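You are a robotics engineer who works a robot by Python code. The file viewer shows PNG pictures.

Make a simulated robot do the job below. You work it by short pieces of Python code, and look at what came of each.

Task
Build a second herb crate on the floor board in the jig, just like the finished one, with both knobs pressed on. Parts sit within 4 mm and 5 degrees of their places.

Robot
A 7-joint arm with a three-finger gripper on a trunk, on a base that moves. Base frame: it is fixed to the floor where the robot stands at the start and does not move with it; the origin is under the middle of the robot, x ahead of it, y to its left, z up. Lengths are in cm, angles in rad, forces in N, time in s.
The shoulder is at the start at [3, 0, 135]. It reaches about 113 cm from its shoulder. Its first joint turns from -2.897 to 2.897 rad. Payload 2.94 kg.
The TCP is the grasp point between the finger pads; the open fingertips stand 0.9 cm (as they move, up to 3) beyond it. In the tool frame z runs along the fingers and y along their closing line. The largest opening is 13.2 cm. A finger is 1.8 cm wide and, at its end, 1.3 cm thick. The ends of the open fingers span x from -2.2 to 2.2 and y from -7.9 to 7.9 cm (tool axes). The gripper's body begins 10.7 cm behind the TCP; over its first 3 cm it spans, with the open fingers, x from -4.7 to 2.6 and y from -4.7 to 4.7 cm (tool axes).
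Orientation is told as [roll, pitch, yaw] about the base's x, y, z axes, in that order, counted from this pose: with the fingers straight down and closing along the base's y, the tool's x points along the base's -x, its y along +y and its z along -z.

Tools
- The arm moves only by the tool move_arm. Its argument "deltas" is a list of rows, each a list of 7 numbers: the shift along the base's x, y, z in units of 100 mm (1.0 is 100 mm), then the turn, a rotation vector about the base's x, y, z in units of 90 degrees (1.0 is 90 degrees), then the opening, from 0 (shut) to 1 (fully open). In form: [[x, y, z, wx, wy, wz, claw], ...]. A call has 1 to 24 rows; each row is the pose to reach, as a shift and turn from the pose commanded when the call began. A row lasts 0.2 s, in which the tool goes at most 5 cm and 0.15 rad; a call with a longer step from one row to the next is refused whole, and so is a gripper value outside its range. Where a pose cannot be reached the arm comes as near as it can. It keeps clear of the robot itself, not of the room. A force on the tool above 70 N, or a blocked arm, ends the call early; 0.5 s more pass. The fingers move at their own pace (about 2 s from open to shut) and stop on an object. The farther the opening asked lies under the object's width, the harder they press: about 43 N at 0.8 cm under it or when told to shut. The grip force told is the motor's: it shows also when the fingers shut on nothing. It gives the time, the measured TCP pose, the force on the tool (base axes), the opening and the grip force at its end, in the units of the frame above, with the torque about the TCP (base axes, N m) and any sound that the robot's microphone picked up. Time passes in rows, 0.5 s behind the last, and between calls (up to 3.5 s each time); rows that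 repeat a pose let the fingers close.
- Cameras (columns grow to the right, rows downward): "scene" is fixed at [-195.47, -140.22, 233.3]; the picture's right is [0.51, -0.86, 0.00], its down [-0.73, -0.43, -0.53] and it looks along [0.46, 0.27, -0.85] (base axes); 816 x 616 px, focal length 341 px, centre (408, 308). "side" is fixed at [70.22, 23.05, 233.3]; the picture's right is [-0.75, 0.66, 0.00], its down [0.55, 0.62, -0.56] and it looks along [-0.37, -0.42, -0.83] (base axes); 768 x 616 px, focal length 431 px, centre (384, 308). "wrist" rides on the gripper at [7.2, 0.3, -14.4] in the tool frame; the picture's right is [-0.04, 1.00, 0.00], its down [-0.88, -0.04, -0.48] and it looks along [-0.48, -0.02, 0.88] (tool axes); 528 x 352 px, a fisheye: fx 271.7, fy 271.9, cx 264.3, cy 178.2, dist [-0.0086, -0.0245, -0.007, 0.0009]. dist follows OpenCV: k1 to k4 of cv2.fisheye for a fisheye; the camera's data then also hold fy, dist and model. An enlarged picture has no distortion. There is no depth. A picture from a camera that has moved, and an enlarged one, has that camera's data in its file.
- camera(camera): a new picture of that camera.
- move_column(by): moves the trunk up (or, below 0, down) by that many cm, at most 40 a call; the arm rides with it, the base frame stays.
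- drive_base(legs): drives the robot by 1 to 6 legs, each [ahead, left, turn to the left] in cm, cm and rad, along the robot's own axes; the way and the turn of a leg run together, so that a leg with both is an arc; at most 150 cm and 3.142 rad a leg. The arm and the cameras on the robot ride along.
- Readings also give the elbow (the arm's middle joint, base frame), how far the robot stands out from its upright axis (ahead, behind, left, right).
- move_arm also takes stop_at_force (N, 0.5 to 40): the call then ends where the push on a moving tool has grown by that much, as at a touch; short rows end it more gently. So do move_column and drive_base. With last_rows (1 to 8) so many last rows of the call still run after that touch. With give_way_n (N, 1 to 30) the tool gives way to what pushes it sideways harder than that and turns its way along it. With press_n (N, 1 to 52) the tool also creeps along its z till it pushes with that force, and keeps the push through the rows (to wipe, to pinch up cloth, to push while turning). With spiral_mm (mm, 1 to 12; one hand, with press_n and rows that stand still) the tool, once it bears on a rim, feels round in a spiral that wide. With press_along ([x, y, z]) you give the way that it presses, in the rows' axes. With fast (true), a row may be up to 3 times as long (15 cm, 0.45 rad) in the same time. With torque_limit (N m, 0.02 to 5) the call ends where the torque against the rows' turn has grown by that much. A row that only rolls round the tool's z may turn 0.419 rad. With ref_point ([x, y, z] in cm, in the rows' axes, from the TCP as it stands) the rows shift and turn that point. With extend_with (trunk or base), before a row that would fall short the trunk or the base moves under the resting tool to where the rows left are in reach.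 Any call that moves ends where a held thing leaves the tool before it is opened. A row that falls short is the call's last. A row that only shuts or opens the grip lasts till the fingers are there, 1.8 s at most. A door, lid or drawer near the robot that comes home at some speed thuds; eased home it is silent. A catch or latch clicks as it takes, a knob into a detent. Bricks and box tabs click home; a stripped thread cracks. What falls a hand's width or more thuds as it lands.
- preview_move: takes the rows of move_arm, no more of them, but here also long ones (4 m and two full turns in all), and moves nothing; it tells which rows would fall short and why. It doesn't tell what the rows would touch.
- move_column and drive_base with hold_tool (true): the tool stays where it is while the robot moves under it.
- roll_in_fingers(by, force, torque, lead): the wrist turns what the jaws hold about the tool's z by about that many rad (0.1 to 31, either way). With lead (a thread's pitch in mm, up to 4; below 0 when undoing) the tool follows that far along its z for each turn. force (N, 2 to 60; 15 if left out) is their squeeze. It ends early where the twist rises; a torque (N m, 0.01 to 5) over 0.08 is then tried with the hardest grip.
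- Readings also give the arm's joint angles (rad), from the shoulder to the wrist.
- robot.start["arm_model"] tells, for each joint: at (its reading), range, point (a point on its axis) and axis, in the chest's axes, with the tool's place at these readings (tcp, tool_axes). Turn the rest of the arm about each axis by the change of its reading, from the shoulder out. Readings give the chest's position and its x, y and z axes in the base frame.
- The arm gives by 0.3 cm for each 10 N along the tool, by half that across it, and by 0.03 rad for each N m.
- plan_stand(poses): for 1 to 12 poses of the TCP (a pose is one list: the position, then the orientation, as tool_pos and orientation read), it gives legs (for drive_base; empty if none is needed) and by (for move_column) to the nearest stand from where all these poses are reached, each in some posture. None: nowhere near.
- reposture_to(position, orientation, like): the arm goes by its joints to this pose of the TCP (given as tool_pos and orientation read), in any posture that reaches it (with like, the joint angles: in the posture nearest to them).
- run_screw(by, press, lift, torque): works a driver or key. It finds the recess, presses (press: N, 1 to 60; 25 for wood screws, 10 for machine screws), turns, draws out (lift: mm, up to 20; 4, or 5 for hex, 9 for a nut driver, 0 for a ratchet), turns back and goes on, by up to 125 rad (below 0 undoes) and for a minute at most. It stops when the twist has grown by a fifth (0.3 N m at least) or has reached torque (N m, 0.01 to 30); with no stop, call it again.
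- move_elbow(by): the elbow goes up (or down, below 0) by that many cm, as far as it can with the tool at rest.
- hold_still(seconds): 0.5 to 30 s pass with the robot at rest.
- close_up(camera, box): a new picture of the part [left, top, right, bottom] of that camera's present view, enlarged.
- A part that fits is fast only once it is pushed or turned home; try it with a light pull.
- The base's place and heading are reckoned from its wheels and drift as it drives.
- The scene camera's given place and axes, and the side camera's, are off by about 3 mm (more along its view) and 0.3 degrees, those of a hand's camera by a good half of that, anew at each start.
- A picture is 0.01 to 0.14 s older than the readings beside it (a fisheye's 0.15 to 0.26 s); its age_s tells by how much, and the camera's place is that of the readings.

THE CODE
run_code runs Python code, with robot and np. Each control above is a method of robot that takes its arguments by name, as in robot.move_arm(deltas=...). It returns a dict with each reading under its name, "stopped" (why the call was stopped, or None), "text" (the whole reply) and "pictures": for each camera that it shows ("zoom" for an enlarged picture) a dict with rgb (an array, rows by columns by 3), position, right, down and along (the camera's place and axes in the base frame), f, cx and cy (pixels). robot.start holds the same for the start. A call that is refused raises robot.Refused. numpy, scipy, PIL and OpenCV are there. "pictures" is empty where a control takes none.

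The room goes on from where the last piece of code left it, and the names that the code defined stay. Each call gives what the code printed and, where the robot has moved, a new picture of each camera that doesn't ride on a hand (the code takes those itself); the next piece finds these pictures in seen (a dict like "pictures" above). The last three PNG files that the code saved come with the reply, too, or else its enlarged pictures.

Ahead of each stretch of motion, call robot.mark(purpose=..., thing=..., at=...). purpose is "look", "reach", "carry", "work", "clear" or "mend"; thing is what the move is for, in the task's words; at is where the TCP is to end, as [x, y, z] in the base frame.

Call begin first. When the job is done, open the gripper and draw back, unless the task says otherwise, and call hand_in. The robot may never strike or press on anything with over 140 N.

Request:
begin()

```text
The code runs in /workdir/runs/start0.
time_s: 0.0
tool_pos: [7.66, -50.78, 115.14]
orientation: [0.003, 0.0, 0.0]
wrist_force: [-0.6, 0.2, -0.1]
wrist_torque: [0.02, 0.03, 0.01]
grip_width: 13.22
finger_force: 0.2
joint angles: [1.478, 0.23, 0.414, 1.833, 0.0, 0.661, -1.478]
elbow: [5.25, -21.69, 172.39]
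trunk travel left (down, up): [-41.4, 12.6]
robot x, y, heading: [0.42, -0.18, 0.004]
stands out: [27.0, 27.0, 27.0, 59.6]
chest position: [0.06, -0.32, 134.83]
chest axes: [[1.0, 0.0, -0.0009], [0.0, 1.0, 0.0029], [0.0009, -0.0029, 1.0]]
at 0 s; pictures: scene, side
```

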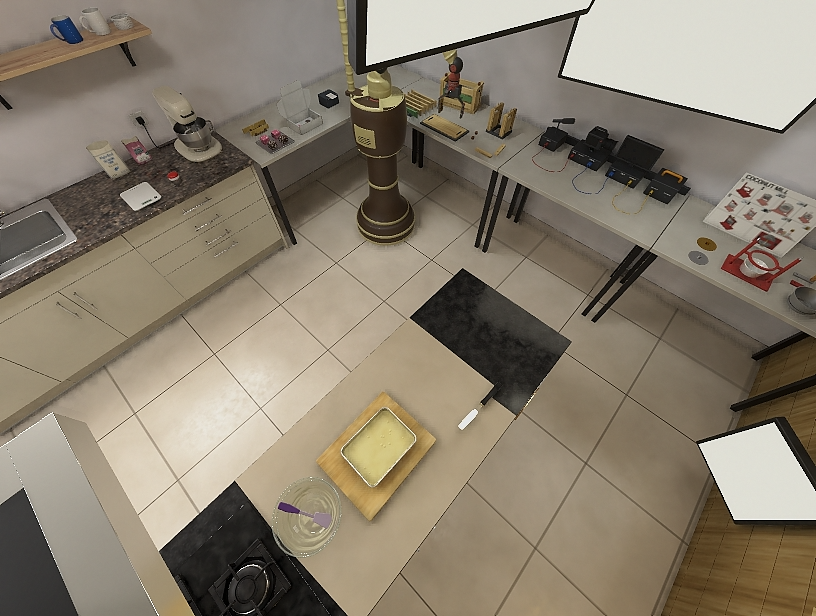

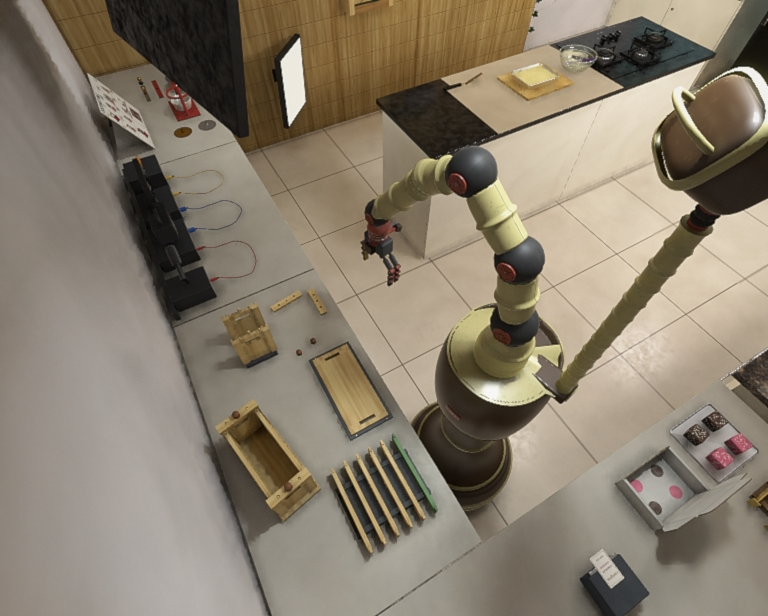

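```python
from PIL import Image
import json
print(robot.start.keys())
print(robot.start['arm_model'])
def sv(p,name):
    Image.fromarray(np.asarray(p['rgb']).astype(np.uint8)).save(name)
Z={}
def cu(cam,box,name):
    r=robot.close_up(camera=cam,box=box)
    p=r['pictures']['zoom']; Z[name]=p; sv(p,name+'.png')
    print(name,p['rgb'].shape,{k:v for k,v in p.items() if k!='rgb'})
    return p
cu('side',[200,385,335,530],'s_crate')
cu('side',[205,275,345,385],'s_ends')
cu('side',[315,420,450,565],'s_slats')
```

```text
dict_keys(['stopped', 'text', 'time_s', 'tool_pos', 'orientation', 'wrist_force', 'wrist_torque', 'grip_width', 'finger_force', 'joint angles', 'elbow', 'trunk travel left (down, up)', 'robot x, y, heading', 'stands out', 'chest position', 'chest axes', 'pictures', 'arm_model'])
{'at': [1.47917, 0.23108, 0.41329, 1.83347, -0.00035, 0.66183, -1.47882], 'range': [[-2.86234, 2.86234], [-1.46608, 2.05949], [-0.45379, 1.65806], [0.03491, 2.56563], [-2.86234, 2.86234], [-2.00713, 2.00713], [-3.00197, 3.00197]], 'point': [[2.9, 0.34, -17.69], [2.88, 0.39, 0.11], [3.33, -4.64, 21.89], [4.86, -21.28, 37.32], [5.91, -32.67, 29.51], [7.51, -49.95, 7.45], [7.52, -49.99, 0.45]], 'axis': [[0.0009, -0.0029, -1.0], [0.9958, 0.0916, 0.0006], [0.9958, 0.0916, 0.0006], [0.9958, 0.0916, 0.0006], [0.0571, -0.6158, -0.7858], [0.9958, 0.0919, 0.0004], [0.0008, -0.0049, -1.0]], 'slides': [False, False, False, False, False, False, False], 'tcp': [7.53, -50.09, -19.35], 'tool_axes': [[-1.0, 0.0, -0.0008], [0.0, 1.0, -0.0049], [0.0008, -0.0049, -1.0]]}
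s_crate (616, 768, 3) {'position': array([ 70.22,  23.05, 233.3 ]), 'right': array([-0.7507,  0.6606,  0.    ]), 'down': array([ 0.5457,  0.6201, -0.5636]), 'along': array([-0.3723, -0.4231, -0.826 ]), 'f': 1830.6, 'cx': 878.9, 'cy': -327.1, 'age_s': 0.017}
s_ends (616, 768, 3) {'position': array([ 70.22,  23.05, 233.3 ]), 'right': array([-0.7507,  0.6606,  0.    ]), 'down': array([ 0.5457,  0.6201, -0.5636]), 'along': array([-0.3723, -0.4231, -0.826 ]), 'f': 2363.8, 'cx': 981.9, 'cy': 187.3, 'age_s': 0.017}
s_slats (616, 768, 3) {'position': array([ 70.22,  23.05, 233.3 ]), 'right': array([-0.7507,  0.6606,  0.    ]), 'down': array([ 0.5457,  0.6201, -0.5636]), 'along': array([-0.3723, -0.4231, -0.826 ]), 'f': 1830.6, 'cx': 390.4, 'cy': -475.8, 'age_s': 0.017}
at 0 s; pictures: s_crate.png, s_ends.png, s_slats.png
```

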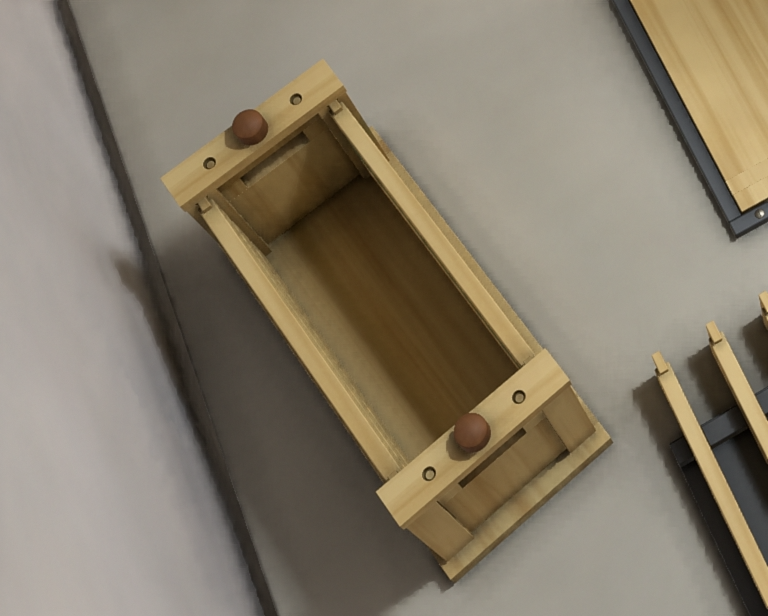

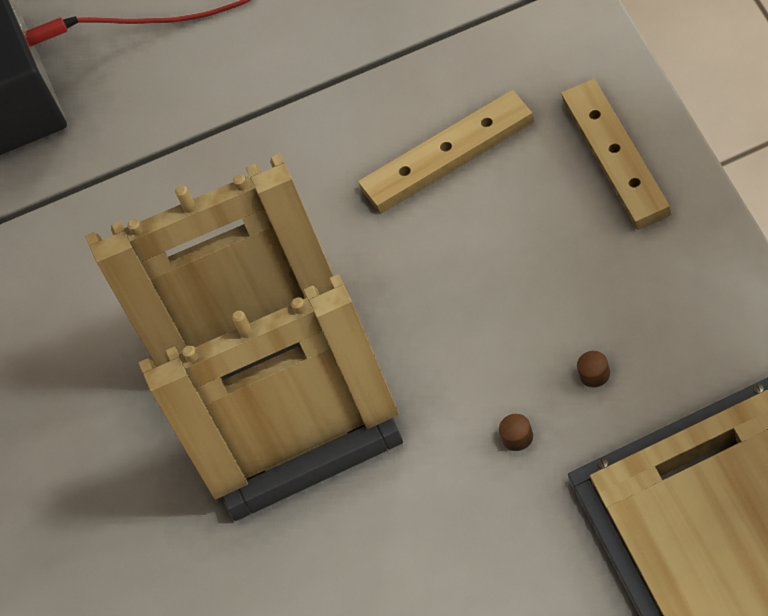

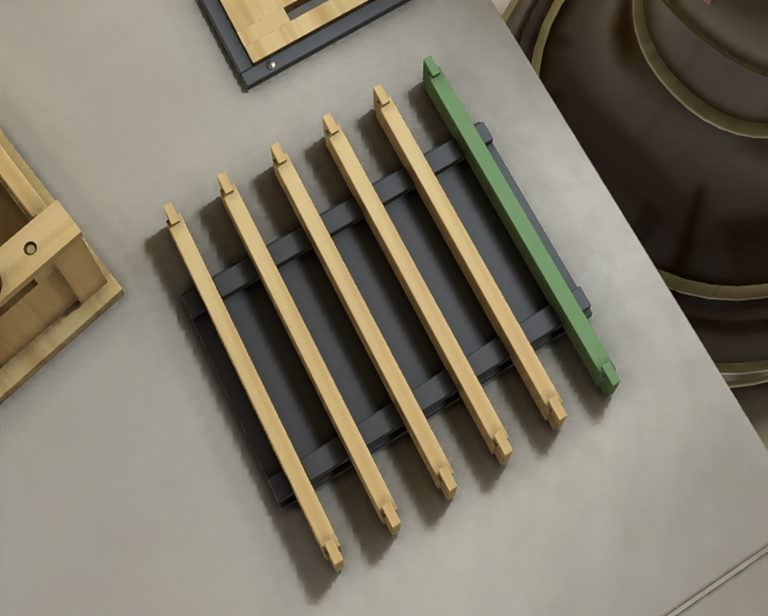

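```python
cu('side',[295,335,405,445],'s_jig')
cu('scene',[425,65,495,125],'c_crate')
cu('scene',[400,75,530,175],'c_all')
```

```text
s_jig (616, 768, 3) {'position': array([ 70.22,  23.05, 233.3 ]), 'right': array([-0.7507,  0.6606,  0.    ]), 'down': array([ 0.5457,  0.6201, -0.5636]), 'along': array([-0.3723, -0.4231, -0.826 ]), 'f': 2413.1, 'cx': 574.4, 'cy': -151.2, 'age_s': 0.017}
c_crate (616, 816, 3) {'position': array([-195.47, -140.22,  233.3 ]), 'right': array([ 0.512, -0.859,  0.   ]), 'down': array([-0.7286, -0.4343, -0.5297]), 'along': array([ 0.455 ,  0.2712, -0.8482]), 'f': 3499.2, 'cx': -125.9, 'cy': 2494.8, 'age_s': 0.034}
c_all (616, 816, 3) {'position': array([-195.47, -140.22,  233.3 ]), 'right': array([ 0.512, -0.859,  0.   ]), 'down': array([-0.7286, -0.4343, -0.5297]), 'along': array([ 0.455 ,  0.2712, -0.8482]), 'f': 2099.5, 'cx': 56.9, 'cy': 1435.3, 'age_s': 0.034}
at 0 s; pictures: s_jig.png, c_crate.png, c_all.png
```

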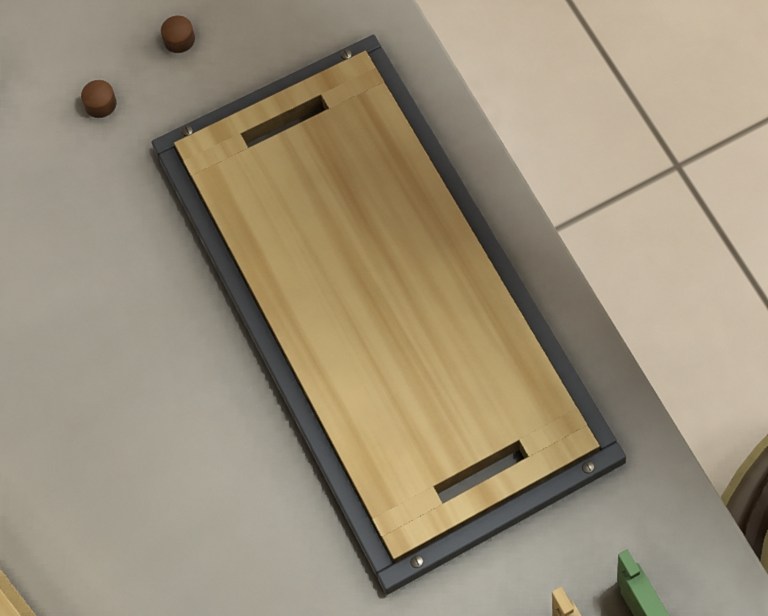

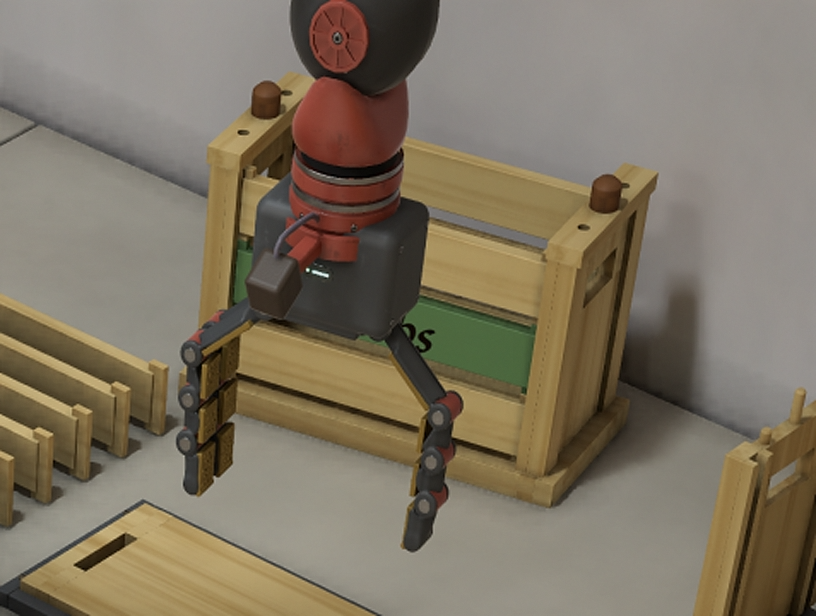

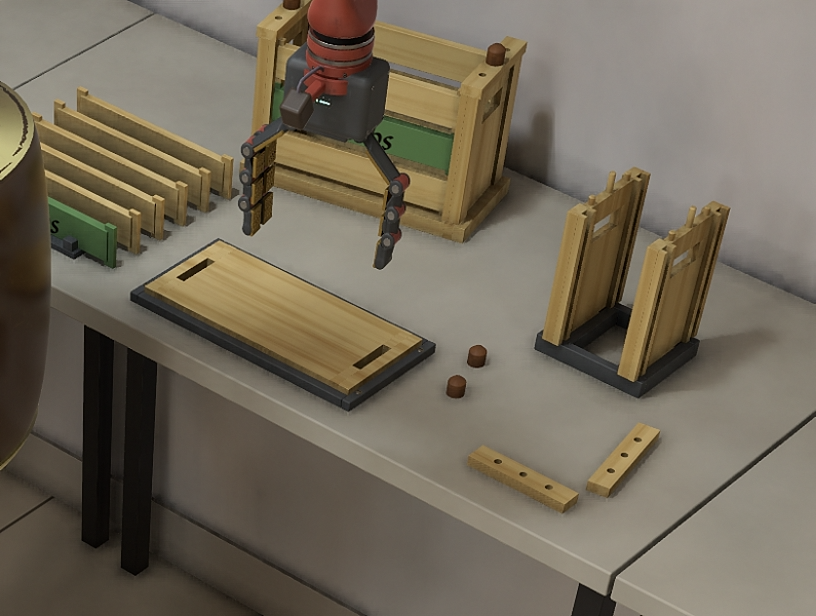

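```python
cu('scene',[480,98,522,142],'c_ends')
cu('scene',[402,84,442,122],'c_slats')
r=robot.camera(camera='wrist'); p=r['pictures']['wrist']; sv(p,'w0.png'); print({k:v for k,v in p.items() if k!='rgb'})
```

```text
c_ends (616, 816, 3) {'position': array([-195.47, -140.22,  233.3 ]), 'right': array([ 0.512, -0.859,  0.   ]), 'down': array([-0.7286, -0.4343, -0.5297]), 'along': array([ 0.455 ,  0.2712, -0.8482]), 'f': 4771.6, 'cx': -894.0, 'cy': 2940.0, 'age_s': 0.034}
c_slats (616, 816, 3) {'position': array([-195.47, -140.22,  233.3 ]), 'right': array([ 0.512, -0.859,  0.   ]), 'down': array([-0.7286, -0.4343, -0.5297]), 'along': array([ 0.455 ,  0.2712, -0.8482]), 'f': 5453.2, 'cx': 184.0, 'cy': 3588.0, 'age_s': 0.034}
{'position': array([  0.51, -50.49, 129.58]), 'right': array([0.0433, 0.9991, 0.0011]), 'down': array([ 0.8796, -0.0386,  0.4742]), 'along': array([ 0.4738, -0.0196, -0.8805]), 'f': 271.7, 'cx': 264.3, 'cy': 178.2, 'fy': 271.9, 'dist': array([-0.0086, -0.0245, -0.007 ,  0.0009]), 'model': 'fisheye', 'age_s': 0.232}
at 0 s; pictures: c_ends.png, c_slats.png, w0.png
```

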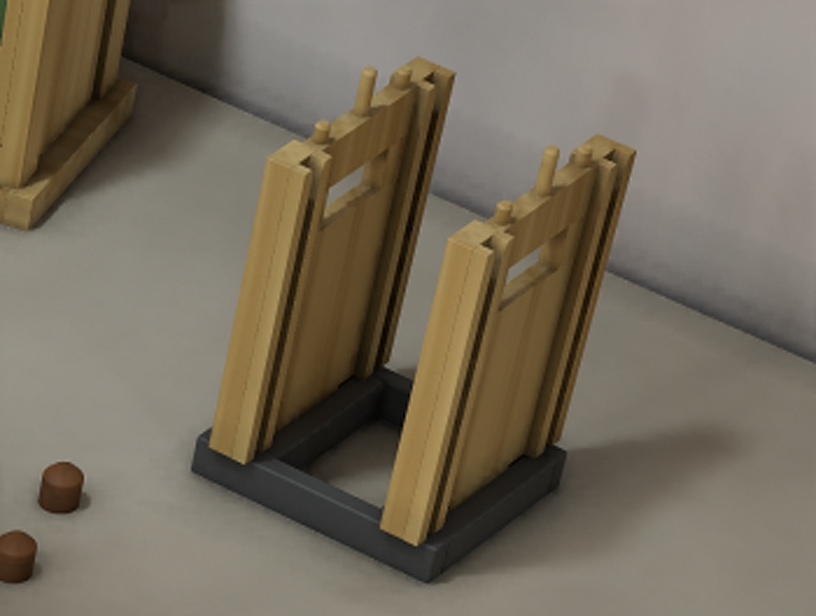

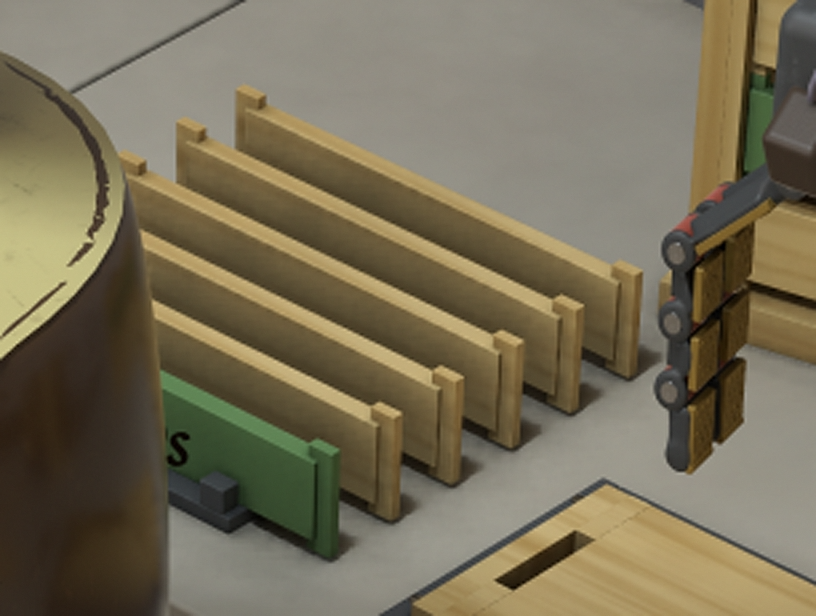

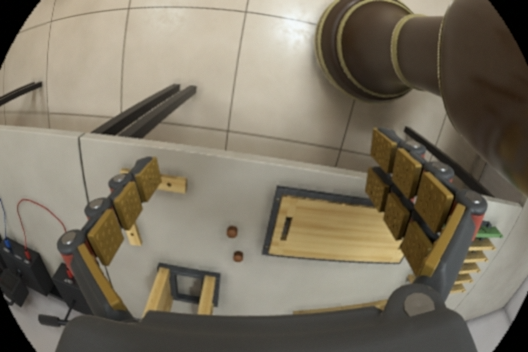

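```python
cu('wrist',[250,170,420,285],'w_jig')
cu('wrist',[110,160,260,320],'w_ends')
cu('wrist',[420,200,520,300],'w_slats')
```

```text
w_jig (528, 528, 3) {'position': array([  0.51, -50.49, 129.58]), 'right': array([0.0433, 0.9991, 0.0011]), 'down': array([ 0.8796, -0.0386,  0.4742]), 'along': array([ 0.4738, -0.0196, -0.8805]), 'f': 700.2, 'cx': 38.7, 'cy': 108.2, 'age_s': 0.232}
w_ends (528, 528, 3) {'position': array([  0.51, -50.49, 129.58]), 'right': array([0.0433, 0.9991, 0.0011]), 'down': array([ 0.8796, -0.0386,  0.4742]), 'along': array([ 0.4738, -0.0196, -0.8805]), 'f': 704.4, 'cx': 528.0, 'cy': 53.1, 'age_s': 0.232}
w_slats (528, 528, 3) {'position': array([  0.51, -50.49, 129.58]), 'right': array([0.0433, 0.9991, 0.0011]), 'down': array([ 0.8796, -0.0386,  0.4742]), 'along': array([ 0.4738, -0.0196, -0.8805]), 'f': 458.5, 'cx': -299.1, 'cy': 46.1, 'age_s': 0.232}
at 0 s; pictures: w_jig.png, w_ends.png, w_slats.png
```

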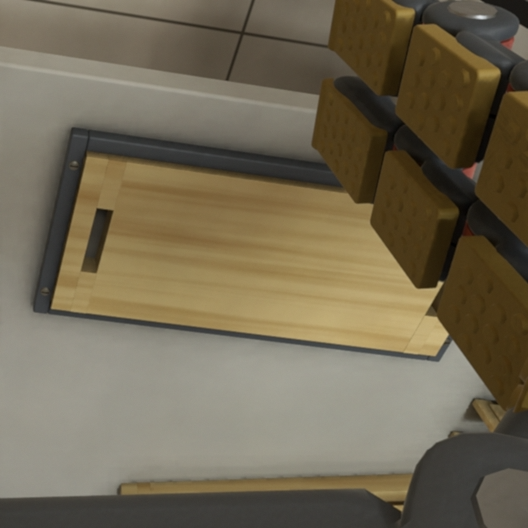

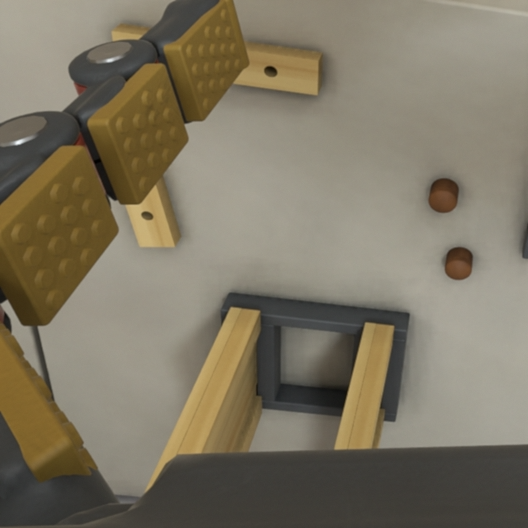

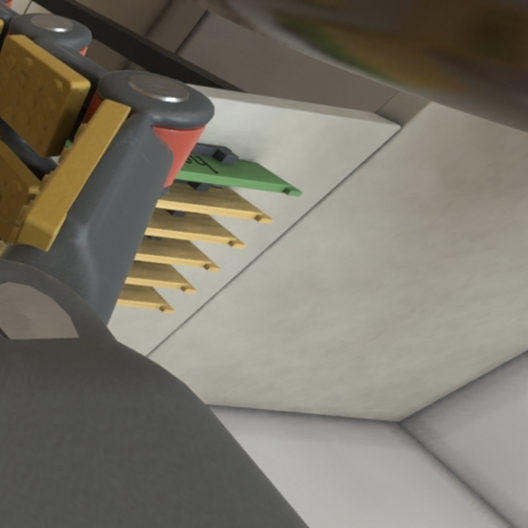

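```python
import cv2
np.set_printoptions(precision=3,suppress=True,linewidth=150)
def axes(p):
    R=np.array([p['right'],p['down'],p['along']],float)
    U,S,Vt=np.linalg.svd(R); return U@Vt
def ray(p,u,v):
    R=axes(p)
    if p.get('model')=='fisheye':
        K=np.array([[p['f'],0,p['cx']],[0,p['fy'],p['cy']],[0,0,1.]])
        q=cv2.fisheye.undistortPoints(np.array([[[u,v]]],float),K,np.array(p['dist'],float))[0,0]
        d=np.array([q[0],q[1],1])
    else:
        d=np.array([(u-p['cx'])/p['f'],(v-p['cy'])/p['f'],1])
    d=R.T@d
    return np.array(p['position'],float),d/np.linalg.norm(d)
def proj(p,X):
    X=np.atleast_2d(np.array(X,float)); R=axes(p)
    c=(X-np.array(p['position']))@R.T
    if p.get('model')=='fisheye':
        r=np.hypot(c[:,0],c[:,1]); th=np.arctan2(r,c[:,2]); k=p['dist']
        td=th*(1+k[0]*th**2+k[1]*th**4+k[2]*th**6+k[3]*th**8)
        return np.stack([p['cx']+p['f']*td*c[:,0]/r,p['cy']+p['fy']*td*c[:,1]/r],1)
    return np.stack([p['cx']+p['f']*c[:,0]/c[:,2],p['cy']+p['f']*c[:,1]/c[:,2]],1)
def P(n): return Z[n] if isinstance(n,str) else n
def tri(*obs):
    A=np.zeros((3,3));b=np.zeros(3)
    for n,u,v in obs:
        o,d=ray(P(n),u,v);M=np.eye(3)-np.outer(d,d);A+=M;b+=M@o
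    X=np.linalg.solve(A,b)
    res=[np.linalg.norm(np.cross(X-ray(P(n),u,v)[0],ray(P(n),u,v)[1])) for n,u,v in obs]
    return X,np.array(res)
def onz(n,u,v,z):
    o,d=ray(P(n),u,v); return o+d*(z-o[2])/d[2]
print('A',tri(('s_jig',175,143),('c_all',423,338),('w_jig',51,309)))
print('B',tri(('s_jig',366,52),('c_all',349,391),('w_jig',87,152)))
print('C',tri(('s_jig',601,446),('c_all',145,285)))
print('D',tri(('s_jig',393,558),('c_all',219,239),('w_jig',437,357)))
print('knob1',tri(('s_ends',593,364),('c_all',457,381),('w_ends',444,199)))
print('knob2',tri(('s_ends',516,427),('c_all',478,351),('w_ends',458,268)))
print('peg panel1',tri(('s_ends',239,315),('c_ends',369,71)))
print('peg panel2',tri(('s_ends',181,190),('c_ends',551,150)))
print('fin knob -y',tri(('s_crate',249,123),('c_crate',608,183)))
print('fin knob +y',tri(('s_crate',472,430),('c_crate',267,89)))
print('green lug',tri(('s_slats',431,66),('c_slats',324,448)))
print('last lug',tri(('s_slats',171,214),('c_slats',627,269)))
```

```text
A (array([ 40.806, -51.258,  87.756]), array([0.114, 0.333, 0.385]))
B (array([ 26.63 , -48.309,  87.403]), array([0.133, 0.213, 0.25 ]))
C (array([ 33.19 , -16.609,  87.567]), array([0.066, 0.066]))
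D (array([ 47.448, -19.484,  87.874]), array([0.074, 0.412, 0.419]))
knob1 (array([ 35.323, -58.462,  87.315]), array([0.123, 0.266, 0.277]))
knob2 (array([ 42.373, -57.97 ,  87.337]), array([0.088, 0.317, 0.348]))
peg panel1 (array([ 54.129, -66.352, 104.864]), array([0.147, 0.147]))
peg panel2 (array([ 51.914, -77.117, 104.874]), array([0.201, 0.201]))
fin knob -y (array([ 72.89 , -43.059, 105.204]), array([0.018, 0.018]))
fin knob +y (array([ 72.694, -14.914, 105.195]), array([0.052, 0.052]))
green lug (array([37.539, -9.22 , 90.727]), array([0.035, 0.035]))
last lug (array([ 59.665, -13.842,  90.601]), array([0.025, 0.025]))
at 0 s; pictures: none, as the robot has not moved
```

```python
cu('side',[215,298,285,372],'s_ends2')
cu('side',[210,392,275,450],'s_cr1')
cu('side',[260,462,325,525],'s_cr2')
```

```text
s_ends2 (616, 768, 3) {'position': array([ 70.22,  23.05, 233.3 ]), 'right': array([-0.751,  0.661,  0.   ]), 'down': array([ 0.546,  0.62 , -0.564]), 'along': array([-0.372, -0.423, -0.826]), 'f': 3587.0, 'cx': 1499.5, 'cy': 83.2, 'age_s': 0.017}
s_cr1 (616, 768, 3) {'position': array([ 70.22,  23.05, 233.3 ]), 'right': array([-0.751,  0.661,  0.   ]), 'down': array([ 0.546,  0.62 , -0.564]), 'along': array([-0.372, -0.423, -0.826]), 'f': 4576.5, 'cx': 1886.8, 'cy': -892.1, 'age_s': 0.017}
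s_cr2 (616, 768, 3) {'position': array([ 70.22,  23.05, 233.3 ]), 'right': array([-0.751,  0.661,  0.   ]), 'down': array([ 0.546,  0.62 , -0.564]), 'along': array([-0.372, -0.423, -0.826]), 'f': 4213.3, 'cx': 1278.7, 'cy': -1505.8, 'age_s': 0.017}
at 0 s; pictures: s_ends2.png, s_cr1.png, s_cr2.png
```

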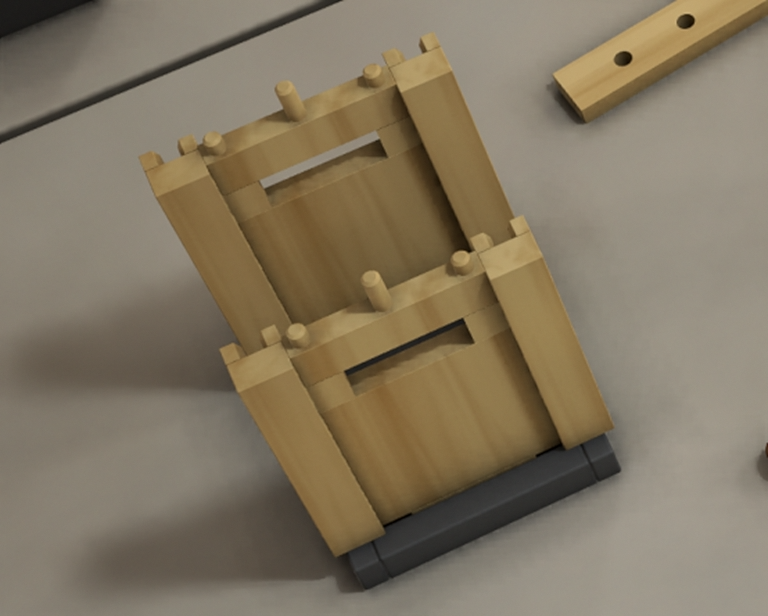

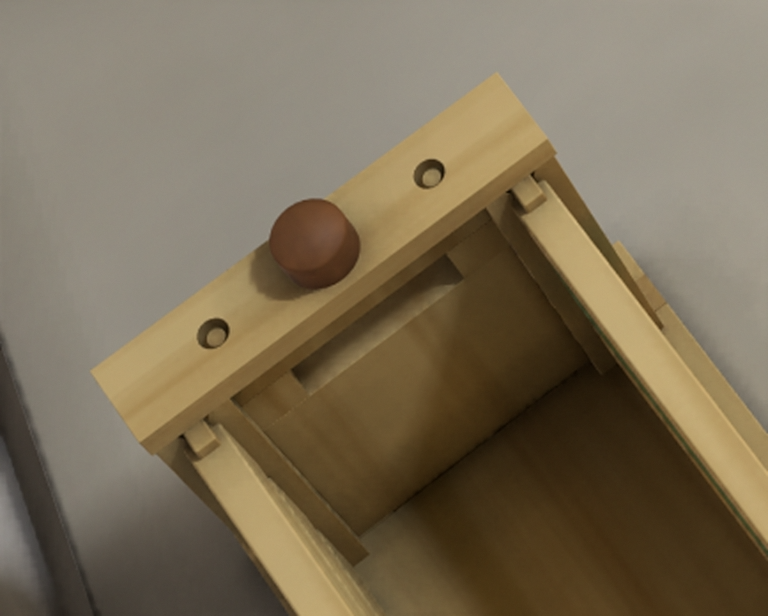

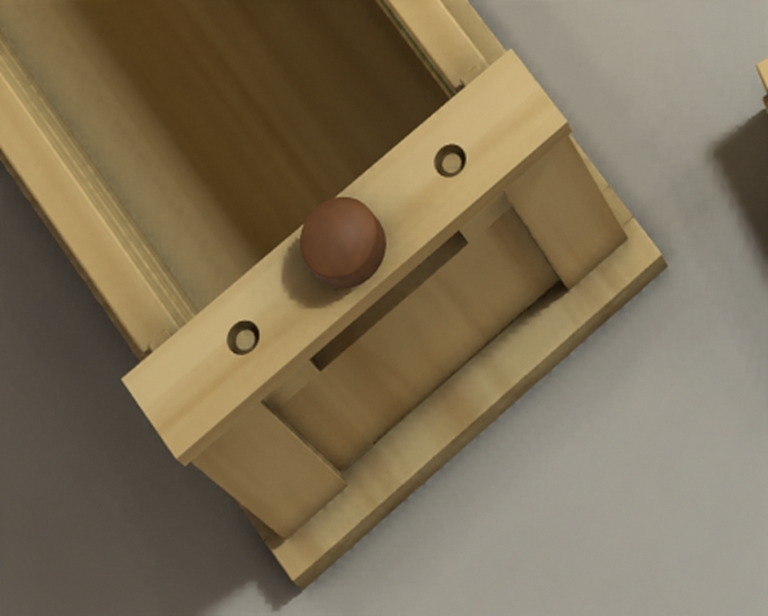

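```python
a=tri(('s_ends2',541,258),('c_ends',267,154));print(a)
b=tri(('s_ends2',524,216),('c_ends',303,168));print(b)
c=tri(('s_ends2',239,394),('c_ends',420,57));print(c)
d=tri(('s_ends2',220,349),('c_ends',456,70));print(d)
e=tri(('s_ends2',613,428),('c_ends',209,448));print('bottom',e)
zt=np.mean([a[0][2],b[0][2],c[0][2],d[0][2]]);print(zt)
pts=dict(a=(541,258),b=(524,216),c=(239,394),d=(220,349),ci=(293,371),ai=(493,280),l1=(235,343),l2=(261,331),l3=(275,325),l4=(470,238),l5=(484,232),l6=(510,221),pl1=(289,358),pl2=(487,270),pl3=(330,318),pl4=(430,273))
W={k:onz('s_ends2',*v,zt) for k,v in pts.items()}
o=(W['a']+W['b']+W['c']+W['d'])/4; ex=W['c']+W['d']-W['a']-W['b']; ex/=np.linalg.norm(ex); ey=np.cross([0,0,1],ex)
print(o,np.degrees(np.arctan2(ex[1],ex[0])))
for k,v in W.items(): print(k,round((v-o)@ex,2),round((v-o)@ey,2))
def onplane(n,u,v,p0,nn):
    oo,d=ray(P(n),u,v); return oo+d*((p0-oo)@nn)/(d@nn)
for nm,uv in dict(h1=(345,372),h2=(465,319),h3=(475,342),h4=(356,398),t1=(411,514),t2=(537,456)).items():
    v=onplane('s_ends2',*uv,o+0.6*ey,ey); print(nm,round((v-o)@ex,2),round(v[2]-zt,2))
zb=87.6
pts=dict(A=(175,143),B=(366,52),C=(601,446),D=(393,558),m1=(241,133),m2=(322,95),m3=(329,108),m4=(249,147),n1=(434,486),n2=(520,441),n3=(529,457),n4=(443,503))
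W={k:onz('s_jig',*v,zb) for k,v in pts.items()}
o=(W['A']+W['B']+W['C']+W['D'])/4; ey=W['C']+W['D']-W['A']-W['B']; ey/=np.linalg.norm(ey); ex=np.cross(ey,[0,0,1])
print(o,np.degrees(np.arctan2(ex[1],ex[0])))
for k,v in W.items(): print(k,round((v-o)@ex,2),round((v-o)@ey,2))
print('table', tri(('s_jig',385,596),('c_all',219,245)),tri(('s_jig',626,462),('c_all',131,301)))
for uv in [(556,228),(416,0),(740,520)]: print(onz('s_jig',*uv,85))
print('rail',tri(('s_ends',615,148),('c_all',523,474)),tri(('s_ends',446,146),('c_all',624,455)))
print(tri(('s_ends',595,114),('c_all',549,487)),tri(('s_ends',635,182),('c_all',498,461)))
print(tri(('s_ends',487,122),('c_all',611,471)),tri(('s_ends',405,171),('c_all',637,439)))
for uv in [(431,66),(610,376),(380,97),(556,411),(331,124),(502,447),(279,155),(447,482),(226,184),(391,517),(171,214),(334,555)]: print(onz('s_slats',*uv,90.66))
```

```text
(array([ 47.983, -63.85 , 102.837]), array([0.133, 0.133]))
(array([ 47.404, -66.027, 102.993]), array([0.127, 0.127]))
(array([ 61.044, -66.744, 102.601]), array([0.066, 0.066]))
(array([ 60.525, -68.97 , 102.792]), array([0.129, 0.129]))
bottom (array([ 47.908, -63.979,  87.584]), array([0.173, 0.173]))
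102.80563164165272
[ 54.28  -66.519 102.806] -11.792618253028197
a -6.63 1.18
b -6.76 -1.18
c 6.69 1.24
d 6.7 -1.24
ci 4.38 1.29
ai -4.46 1.21
l1 6.06 -1.21
l2 4.92 -1.23
l3 4.31 -1.23
l4 -4.35 -1.27
l5 -4.98 -1.26
l6 -6.15 -1.23
pl1 4.32 0.61
pl2 -4.42 0.61
pl3 2.18 -0.41
pl4 -2.25 -0.44
h1 2.61 -2.66
h2 -2.75 -2.72
h3 -2.72 -4.66
h4 2.72 -4.83
t1 2.99 -15.33
t2 -3.07 -15.34
[ 36.948 -33.963  87.6  ] -11.81648275529832
A 7.19 -16.25
B -7.19 -16.18
C -7.27 16.28
D 7.27 16.16
m1 2.99 -14.74
m2 -3.06 -14.66
m3 -3.03 -13.52
m4 2.97 -13.52
n1 3.01 13.4
n2 -3.02 13.5
n3 -3.01 14.68
n4 3.03 14.63
table (array([ 48.937, -18.709,  85.742]), array([0.034, 0.034])) (array([ 32.198, -15.275,  85.653]), array([0.032, 0.032]))
[ 24.682 -30.573  85.   ]
[ 20.488 -50.575  85.   ]
[29.168 -7.928 85.   ]
rail (array([ 22.697, -72.826,  86.96 ]), array([0.16, 0.16])) (array([ 32.181, -81.407,  86.921]), array([0.214, 0.214]))
(array([ 21.954, -76.4  ,  86.971]), array([0.165, 0.165])) (array([ 23.443, -69.318,  86.981]), array([0.139, 0.139]))
(array([ 28.564, -81.279,  86.884]), array([0.179, 0.179])) (array([ 35.811, -81.507,  86.95 ]), array([0.207, 0.207]))
[37.541 -9.265 90.66 ]
[42.898 15.799 90.66 ]
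[ 42.143 -10.082  90.66 ]
[47.394 14.88  90.66 ]
[ 46.346 -11.014  90.66 ]
[51.846 14.025 90.66 ]
[ 50.843 -11.851  90.66 ]
[56.22  13.094 90.66 ]
[ 55.221 -12.838  90.66 ]
[60.563 12.136 90.66 ]
[ 59.681 -13.849  90.66 ]
[64.991 11.288 90.66 ]
at 0 s; pictures: none, as the robot has not moved
```

```python
lib = r'''
import numpy as np, cv2
from scipy.spatial.transform import Rotation as Ro
from scipy.optimize import least_squares
from scipy import ndimage as ndi
from PIL import Image
V={}      # all parameters
SIG={}; V0={}
def setp(k,v,s=None):
    V[k]=float(v); V0[k]=float(v)
    if s is not None: SIG[k]=s
PK=['x','y','z','rx','ry','yaw']
def setpose(n,x,y,z,yaw,rx=0,ry=0):
    for k,v,s in zip(PK,[x,y,z,rx,ry,yaw],[3,3,3,.1,.1,.2]): setp(n+'.'+k,v,s)
def Rz(a): 
    c,s=np.cos(a),np.sin(a); return np.array([[c,-s,0],[s,c,0],[0,0,1.]])
def pose(n,v=None):
    v=v or V
    return Rz(v[n+'.yaw'])@Ro.from_rotvec([v[n+'.rx'],v[n+'.ry'],0]).as_matrix(), np.array([v[n+'.x'],v[n+'.y'],v[n+'.z']])
def setposeRT(n,R,t):
    yaw=np.arctan2(R[1,0]-R[0,1],R[0,0]+R[1,1]); rv=Ro.from_matrix(Rz(-yaw)@R).as_rotvec()
    setpose(n,*t,yaw,rv[0],rv[1])
def axes0(p):
    if '_R' not in p:
        R=np.array([p['right'],p['down'],p['along']],float); U,S,Vt=np.linalg.svd(R); p['_R']=U@Vt
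    return p['_R']
def cam(p,v=None):
    v=v or V; R=axes0(p); c=p['cam']
    dt=np.array([v[c+'.t%d'%i] for i in range(3)]); dr=np.array([v[c+'.r%d'%i] for i in range(3)])
    s=p.get('stop')
    if s and (s+'.t0') in v:
        dt=dt+np.array([v[s+'.t%d'%i] for i in range(3)]); dr=dr+np.array([v[s+'.r%d'%i] for i in range(3)])
    return Ro.from_rotvec(dr).as_matrix().T@R, np.array(p['position'],float)+R.T@dt
def pj(p,X,v=None,c=None):
    R,o=c or cam(p,v); q=(np.atleast_2d(X)-o)@R.T
    z=np.where(q[:,2]>0.5,q[:,2],np.nan)
    return np.stack([p['cx']+p['f']*q[:,0]/z,p['cy']+p['f']*q[:,1]/z],1)
def ry_(p,u,w):
    R,o=cam(p); d=R.T@np.array([(u-p['cx'])/p['f'],(w-p['cy'])/p['f'],1]); return o,d/np.linalg.norm(d)
def poly(pts,z,closed=True):
    n=len(pts); return [((*pts[i],z),(*pts[(i+1)%n],z)) for i in range(n if closed else n-1)]
def rect(x0,x1,y0,y1,z): return poly([(x0,y0),(x1,y0),(x1,y1),(x0,y1)],z)
def circ(x,y,r,z,n=16):
    r=r/np.cos(np.pi/n)**.67
    return poly([(x+r*np.cos(a),y+r*np.sin(a)) for a in np.arange(n)*2*np.pi/n],z)
def vert(pts,z0,z1): return [((*q,z0),(*q,z1)) for q in pts]
def bx(x0,x1,y0,y1,z0,z1): return ((min(x0,x1),min(y0,y1),min(z0,z1)),(max(x0,x1),max(y0,y1),max(z0,z1)))
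def m_board(v):
    w,l,mw,mt,my=[v['B.'+k] for k in ['w','l','mw','mt','my']]
    E=rect(-w,w,-l,l,0)
    for s in (-1,1): E+=rect(-mw,mw,s*my-mt,s*my+mt,0)
    return E,[bx(-w,w,-l,l,-1.8,0)]
def m_panel(v):   # origin top middle, grooves to -y
    w,wi,d,t,h,g0,g1,gd,sw,s0,s1,tw,th=[v['P.'+k] for k in 'w wi d t h g0 g1 gd sw s0 s1 tw th'.split()]
    E=[];B=[bx(-wi,wi,-t,t,-s0,0),bx(-wi,wi,-t,t,-h,-s1),bx(-tw,tw,-t,t,-h-th,-h)]
    for s in (-1,1):
        pts=[(s*wi,t),(s*wi,d),(s*w,d),(s*w,-d),(s*g1,-d),(s*g1,-gd),(s*g0,-gd),(s*g0,-d),(s*wi,-d),(s*wi,-t)]
        E+=poly(pts,0,False)+poly(pts[1:5],-h,False)+vert([pts[i] for i in (1,2,3,4,7,8)],0,-h)
        E+=[((-wi,s*t,0),(wi,s*t,0)),((-sw,s*t,-s0),(sw,s*t,-s0)),((-sw,s*t,-s1),(sw,s*t,-s1))]+vert([(sw,s*t),(-sw,s*t)],-s0,-s1)
        B+=[bx(s*wi,s*w,-gd,d,-h,0),bx(s*wi,s*g0,-d,0,-h,0),bx(s*g1,s*w,-d,0,-h,0),bx(s*sw,s*w,-t,t,-h,0)]
    return E,B
def m_panelT(v):
    E,B=m_panel(v); t,h,tw,th=[v['P.'+k] for k in 't h tw th'.split()]
    return E+rect(-tw,tw,-t,t,-h-th)+vert([(a*tw,b*t) for a in (-1,1) for b in (-1,1)],-h,-h-th),B
def m_slat(v):    # origin top middle of the body, long along y
    l,lb,t,tt,h,lug=[v['S.'+k] for k in 'l lb t tt h lug'.split()]
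    E=rect(-t,t,-lb,lb,0)+[((s*t,-lb,-h),(s*t,lb,-h)) for s in (-1,1)]; B=[bx(-t,t,-lb,lb,-h,0)]
    lo=v['S.lo']
    for s in (-1,1):
        E+=rect(-tt,tt,s*lb,s*l,lug)+vert([(tt,s*l),(-tt,s*l)],lug,-h-lo)+vert([(tt,s*lb),(-tt,s*lb)],lug,0)+vert([(t,s*lb),(-t,s*lb)],0,-h)+rect(-tt,tt,s*lb,s*l,-h-lo)
        B.append(bx(-tt,tt,s*lb,s*l,-h-lo,lug))
    return E,B
def m_rail(v):    # origin top middle, long along x
    l,w,h,hx,hr=[v['R.'+k] for k in 'l w h hx hr'.split()]
    E=rect(-l,l,-w,w,0)+rect(-l,l,-w,w,-h)+vert([(a*l,b*w) for a in (-1,1) for b in (-1,1)],0,-h)
    for x in (-hx,0,hx): E+=circ(x,0,hr,0)
    return E,[bx(-l,l,-w,w,-h,0)]
MOD={}
def world(n,v=None):
    v=v or V; E,B=MOD[n](v); R,t=pose(n,v); return np.array(E)@R.T+t
def visible(X,o,occ):
    ok=np.ones(len(X),bool)
    for n in occ:
        R,t=pose(n); x=(X-t)@R; d=(o-t)@R-x; d=np.where(abs(d)<1e-9,1e-9,d)
        for lo,hi in MOD[n](V)[1]:
            a=(np.array(lo)+.01-x)/d; b=(np.array(hi)-.01-x)/d
            t0=np.minimum(a,b).max(1); t1=np.maximum(a,b).min(1)
            ok&=~((t1>t0)&(t1>0)&(t0<1))
    return ok
def samples(p,n,occ,step=7):
    W=world(n); c=cam(p); H,Wd=p['rgb'].shape[:2]
    I=[];T=[]
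    for i,(a,b) in enumerate(W):
        dist=max(3,min(np.linalg.norm(a-c[1]),np.linalg.norm(b-c[1]))); uv=pj(p,np.array([a,b]),c=c)
        L=np.linalg.norm(uv[0]-uv[1])
        if not np.isfinite(L): L=np.linalg.norm(a-b)/dist*p['f']
        k=int(min(150,max(1,L//step))); I+=[i]*k; T+=list((np.arange(k)+.5)/k)
    I=np.array(I);T=np.array(T); D=W[I,1]-W[I,0]; X=W[I,0]+T[:,None]*D
    uv=pj(p,X,c=c); tg=pj(p,X+1e-3*D,c=c)-uv; tg/=np.linalg.norm(tg,axis=1)[:,None]+1e-12
    ok=np.isfinite(uv[:,0])&(uv[:,0]>6)&(uv[:,0]<Wd-6)&(uv[:,1]>6)&(uv[:,1]<H-6)
    ok&=visible(X,c[1],set(occ)|{n})
    if 'mask' in p:
        ii=np.clip(np.nan_to_num(uv).astype(int),0,[Wd-1,H-1]); ok&=~p['mask'][ii[:,1],ii[:,0]]
    return I[ok],T[ok],uv[ok],tg[ok],X[ok]
def measure(p,n,occ,rng=0.3,thr=2.0,step=7):
    I,T,uv,tg,X=samples(p,n,occ,step)
    if len(I)==0: return None
    up=max(1,p['f']/{'side':2586,'scene':2046,'wrist':1630}[p['cam']])
    if '_g' not in p: p['_g']=ndi.gaussian_filter(p['rgb'].astype(float),(.7*up,.7*up,0))
    nr=np.stack([-tg[:,1],tg[:,0]],1); R,o=cam(p); dep=(X-o)@R[2]
    rp=np.maximum(rng*p['f']/dep,2.0*up); m=float(np.ceil(rp.max())+1); s=np.arange(-m,m+.01,.5)
    pr=0
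    for a in (-2,-1,0,1,2):
        q=uv[:,None]+s[None,:,None]*nr[:,None]+a*tg[:,None]-.5
        pr=pr+np.stack([ndi.map_coordinates(p['_g'][...,k],[q[...,1],q[...,0]],order=1,mode='nearest') for k in range(3)],-1)/5
    g=np.zeros(pr.shape[:2]); g[:,1:-1]=np.linalg.norm(pr[:,2:]-pr[:,:-2],axis=2)
    pk=np.zeros_like(g,bool); pk[:,2:-2]=(g[:,2:-2]>=g[:,1:-3])&(g[:,2:-2]>g[:,3:-1])
    sc=np.where(pk&(abs(s)[None]<=rp[:,None])&(g*up>thr),np.sqrt(g)*np.exp(-.5*(s[None]/rp[:,None]/.6)**2),0)
    j=sc.argmax(1); r=np.arange(len(j)); ok=sc[r,j]>0; j=np.clip(j,1,len(s)-2)
    a,b,c=g[r,j-1],g[r,j],g[r,j+1]; off=s[j]+.5*np.clip(.5*(a-c)/(a-2*b+c-1e-9),-1,1)
    w=np.clip(b*up/12,.15,1)/up
    return dict(p=p,n=n,I=I[ok],T=T[ok],uv=(uv+off[:,None]*nr)[ok],nr=nr[ok],w=w[ok])
def resid(Ms,v):
    Wc={};Cc={};out=[]
    for M in Ms:
        n=M['n'];p=M['p']
        if n not in Wc: Wc[n]=world(n,v)
        if id(p) not in Cc: Cc[id(p)]=cam(p,v)
        W=Wc[n]; X=W[M['I'],0]+M['T'][:,None]*(W[M['I'],1]-W[M['I'],0])
        out.append(np.nan_to_num(((pj(p,X,c=Cc[id(p)])-M['uv'])*M['nr']).sum(1)))
    return out
def fit(jobs,keys,rngs=(.4,.2,.1),verbose=True,extra=None):
    for rng in rngs:
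        Ms=[m for p,ns,occ in jobs for n in ns for m in [measure(p,n,occ,rng)] if m is not None and len(m['I'])]
        w=np.concatenate([M['w'] for M in Ms]); cs=max(.6,rng*6)
        def f(x):
            v=dict(V); v.update(zip(keys,x)); r=np.concatenate(resid(Ms,v))
            r=np.sign(r)*cs*np.sqrt(np.log1p((r/cs)**2))*w/1.0
            return np.concatenate([r,[(v[k]-V0[k])/SIG[k] for k in keys],extra(v) if extra else []])
        S=least_squares(f,[V[k] for k in keys],x_scale=[min(SIG[k],.3) if not k.split('.')[1] in('yaw','rx','ry') else .02 for k in keys],max_nfev=15,method='lm' if len(keys)<0 else 'trf')
        V.update(zip(keys,map(float,S.x)))
    sd=np.sqrt(np.diag(np.linalg.inv(S.jac.T@S.jac)))
    if verbose:
        print('  '.join('%s=%.4f(%.4f)'%(k,V[k],s) for k,s in zip(keys,sd)))
        print(' | '.join('%s/%s n%d %.2f'%(M['p']['name'],M['n'],len(r),np.median(abs(r))) for M,r in zip(Ms,resid(Ms,V))))
    return Ms
def overlay(p,ns,occ,fn,sc=1.5,crop=None):
    im=cv2.resize(np.ascontiguousarray(p['rgb']).astype(np.uint8),None,fx=sc,fy=sc,interpolation=cv2.INTER_CUBIC)
    for n in ns:
        uv=samples(p,n,occ,4)[2]
        for u in uv: cv2.circle(im,tuple(int(round(a*16)) for a in u*sc-.5),12,(255,0,255),-1,cv2.LINE_AA,4)
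    if crop: im=im[int(crop[1]*sc):int(crop[3]*sc),int(crop[0]*sc):int(crop[2]*sc)]
    if fn: Image.fromarray(im).save(fn)
    return im
def pk(n,ks='x y z yaw'): return [n+'.'+k for k in ks.split()]
def ck(c): return [c+'.'+a+str(i) for a in 'tr' for i in range(3)]
'''
open('lib.py','w').write(lib); exec(lib)
for c,st,sr in [('side',.4,.006),('scene',.4,.006),('wrist',.18,.003)]:
    for i in range(3): setp(c+'.t%d'%i,0,st*(1.6 if i==2 else 1)); setp(c+'.r%d'%i,0,sr)
for k,v in dict(w=7.23,l=16.2,mw=3.02,mt=.6,my=14.08).items(): setp('B.'+k,v,.2)
for k,v in dict(w=6.7,wi=4.35,d=1.22,t=.5,h=15.3,g0=4.95,g1=6.1,gd=.5,sw=2.7,s0=2.7,s1=4.7,tw=2.9,th=1.4).items(): setp('P.'+k,v,.2)
for k,v in dict(l=13.4,lb=12.2,t=.6,tt=.38,h=4.0,lug=.5,lo=.4).items(): setp('S.'+k,v,.3)
for k,v in dict(l=7.0,w=1.35,h=1.3,hx=3.62,hr=.5).items(): setp('R.'+k,v,.3)
Y=np.radians(-11.8)
MOD['board']=m_board; setpose('board',36.95,-33.96,87.6,Y)
MOD['p1']=MOD['p2']=m_panel; setpose('p1',54.28,-66.52,102.8,Y); setpose('p2',52.05,-77.28,102.8,Y)
for i in range(6):
    MOD['s%d'%i]=m_slat; c=np.array([40.22,3.27])+i*np.array([62.34-40.22,-1.28-3.27])/5; setpose('s%d'%i,*c,90.16,Y)
MOD['r1']=MOD['r2']=MOD['f1']=MOD['f2']=m_rail
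setpose('r1',22.7,-72.83,86.95,np.arctan2(7.08,1.49)); setpose('r2',32.18,-81.4,86.95,np.arctan2(-.23,7.25))
h=[onz('s_cr1',213,333,104.0),onz('s_cr1',429,174,104.0),onz('s_cr2',243,337,104.0),onz('s_cr2',450,160,104.0)]
print(h, tri(('s_cr1',429,174),('c_crate',584,227)),tri(('s_cr2',450,160),('c_crate',244,132)))
def cu(cam_,box,name,stop=None,save=True):
    p=robot.close_up(camera=cam_,box=[int(round(b)) for b in box])['pictures']['zoom']; p=dict(p); p['cam']=cam_; p['name']=name
    if stop: p['stop']=stop
    Z[name]=p
    if save: sv(p,name+'.png')
    return p
for n,p in list(Z.items()):
    p=dict(p); p['cam']={'s':'side','c':'scene','w':'wrist'}[n[0]]; p['name']=n; Z[n]=p
SL=['s%d'%i for i in range(6)]; ALL=['board','p1','p2','r1','r2']+SL
overlay(Z['s_ends'],ALL,ALL,'o1.png'); overlay(Z['c_slats'],ALL,ALL,'o2.png'); overlay(Z['c_all'],ALL,ALL,'o3.png')
```

```text
[array([ 76.616, -42.96 , 104.   ]), array([ 69.4  , -43.009, 104.   ]), array([ 76.355, -14.838, 104.   ]), array([ 69.121, -14.904, 104.   ])] (array([ 69.361, -43.105, 103.661]), array([0.078, 0.078])) (array([ 69.125, -15.02 , 103.644]), array([0.013, 0.013]))
at 0 s; pictures: o1.png, o2.png, o3.png
```

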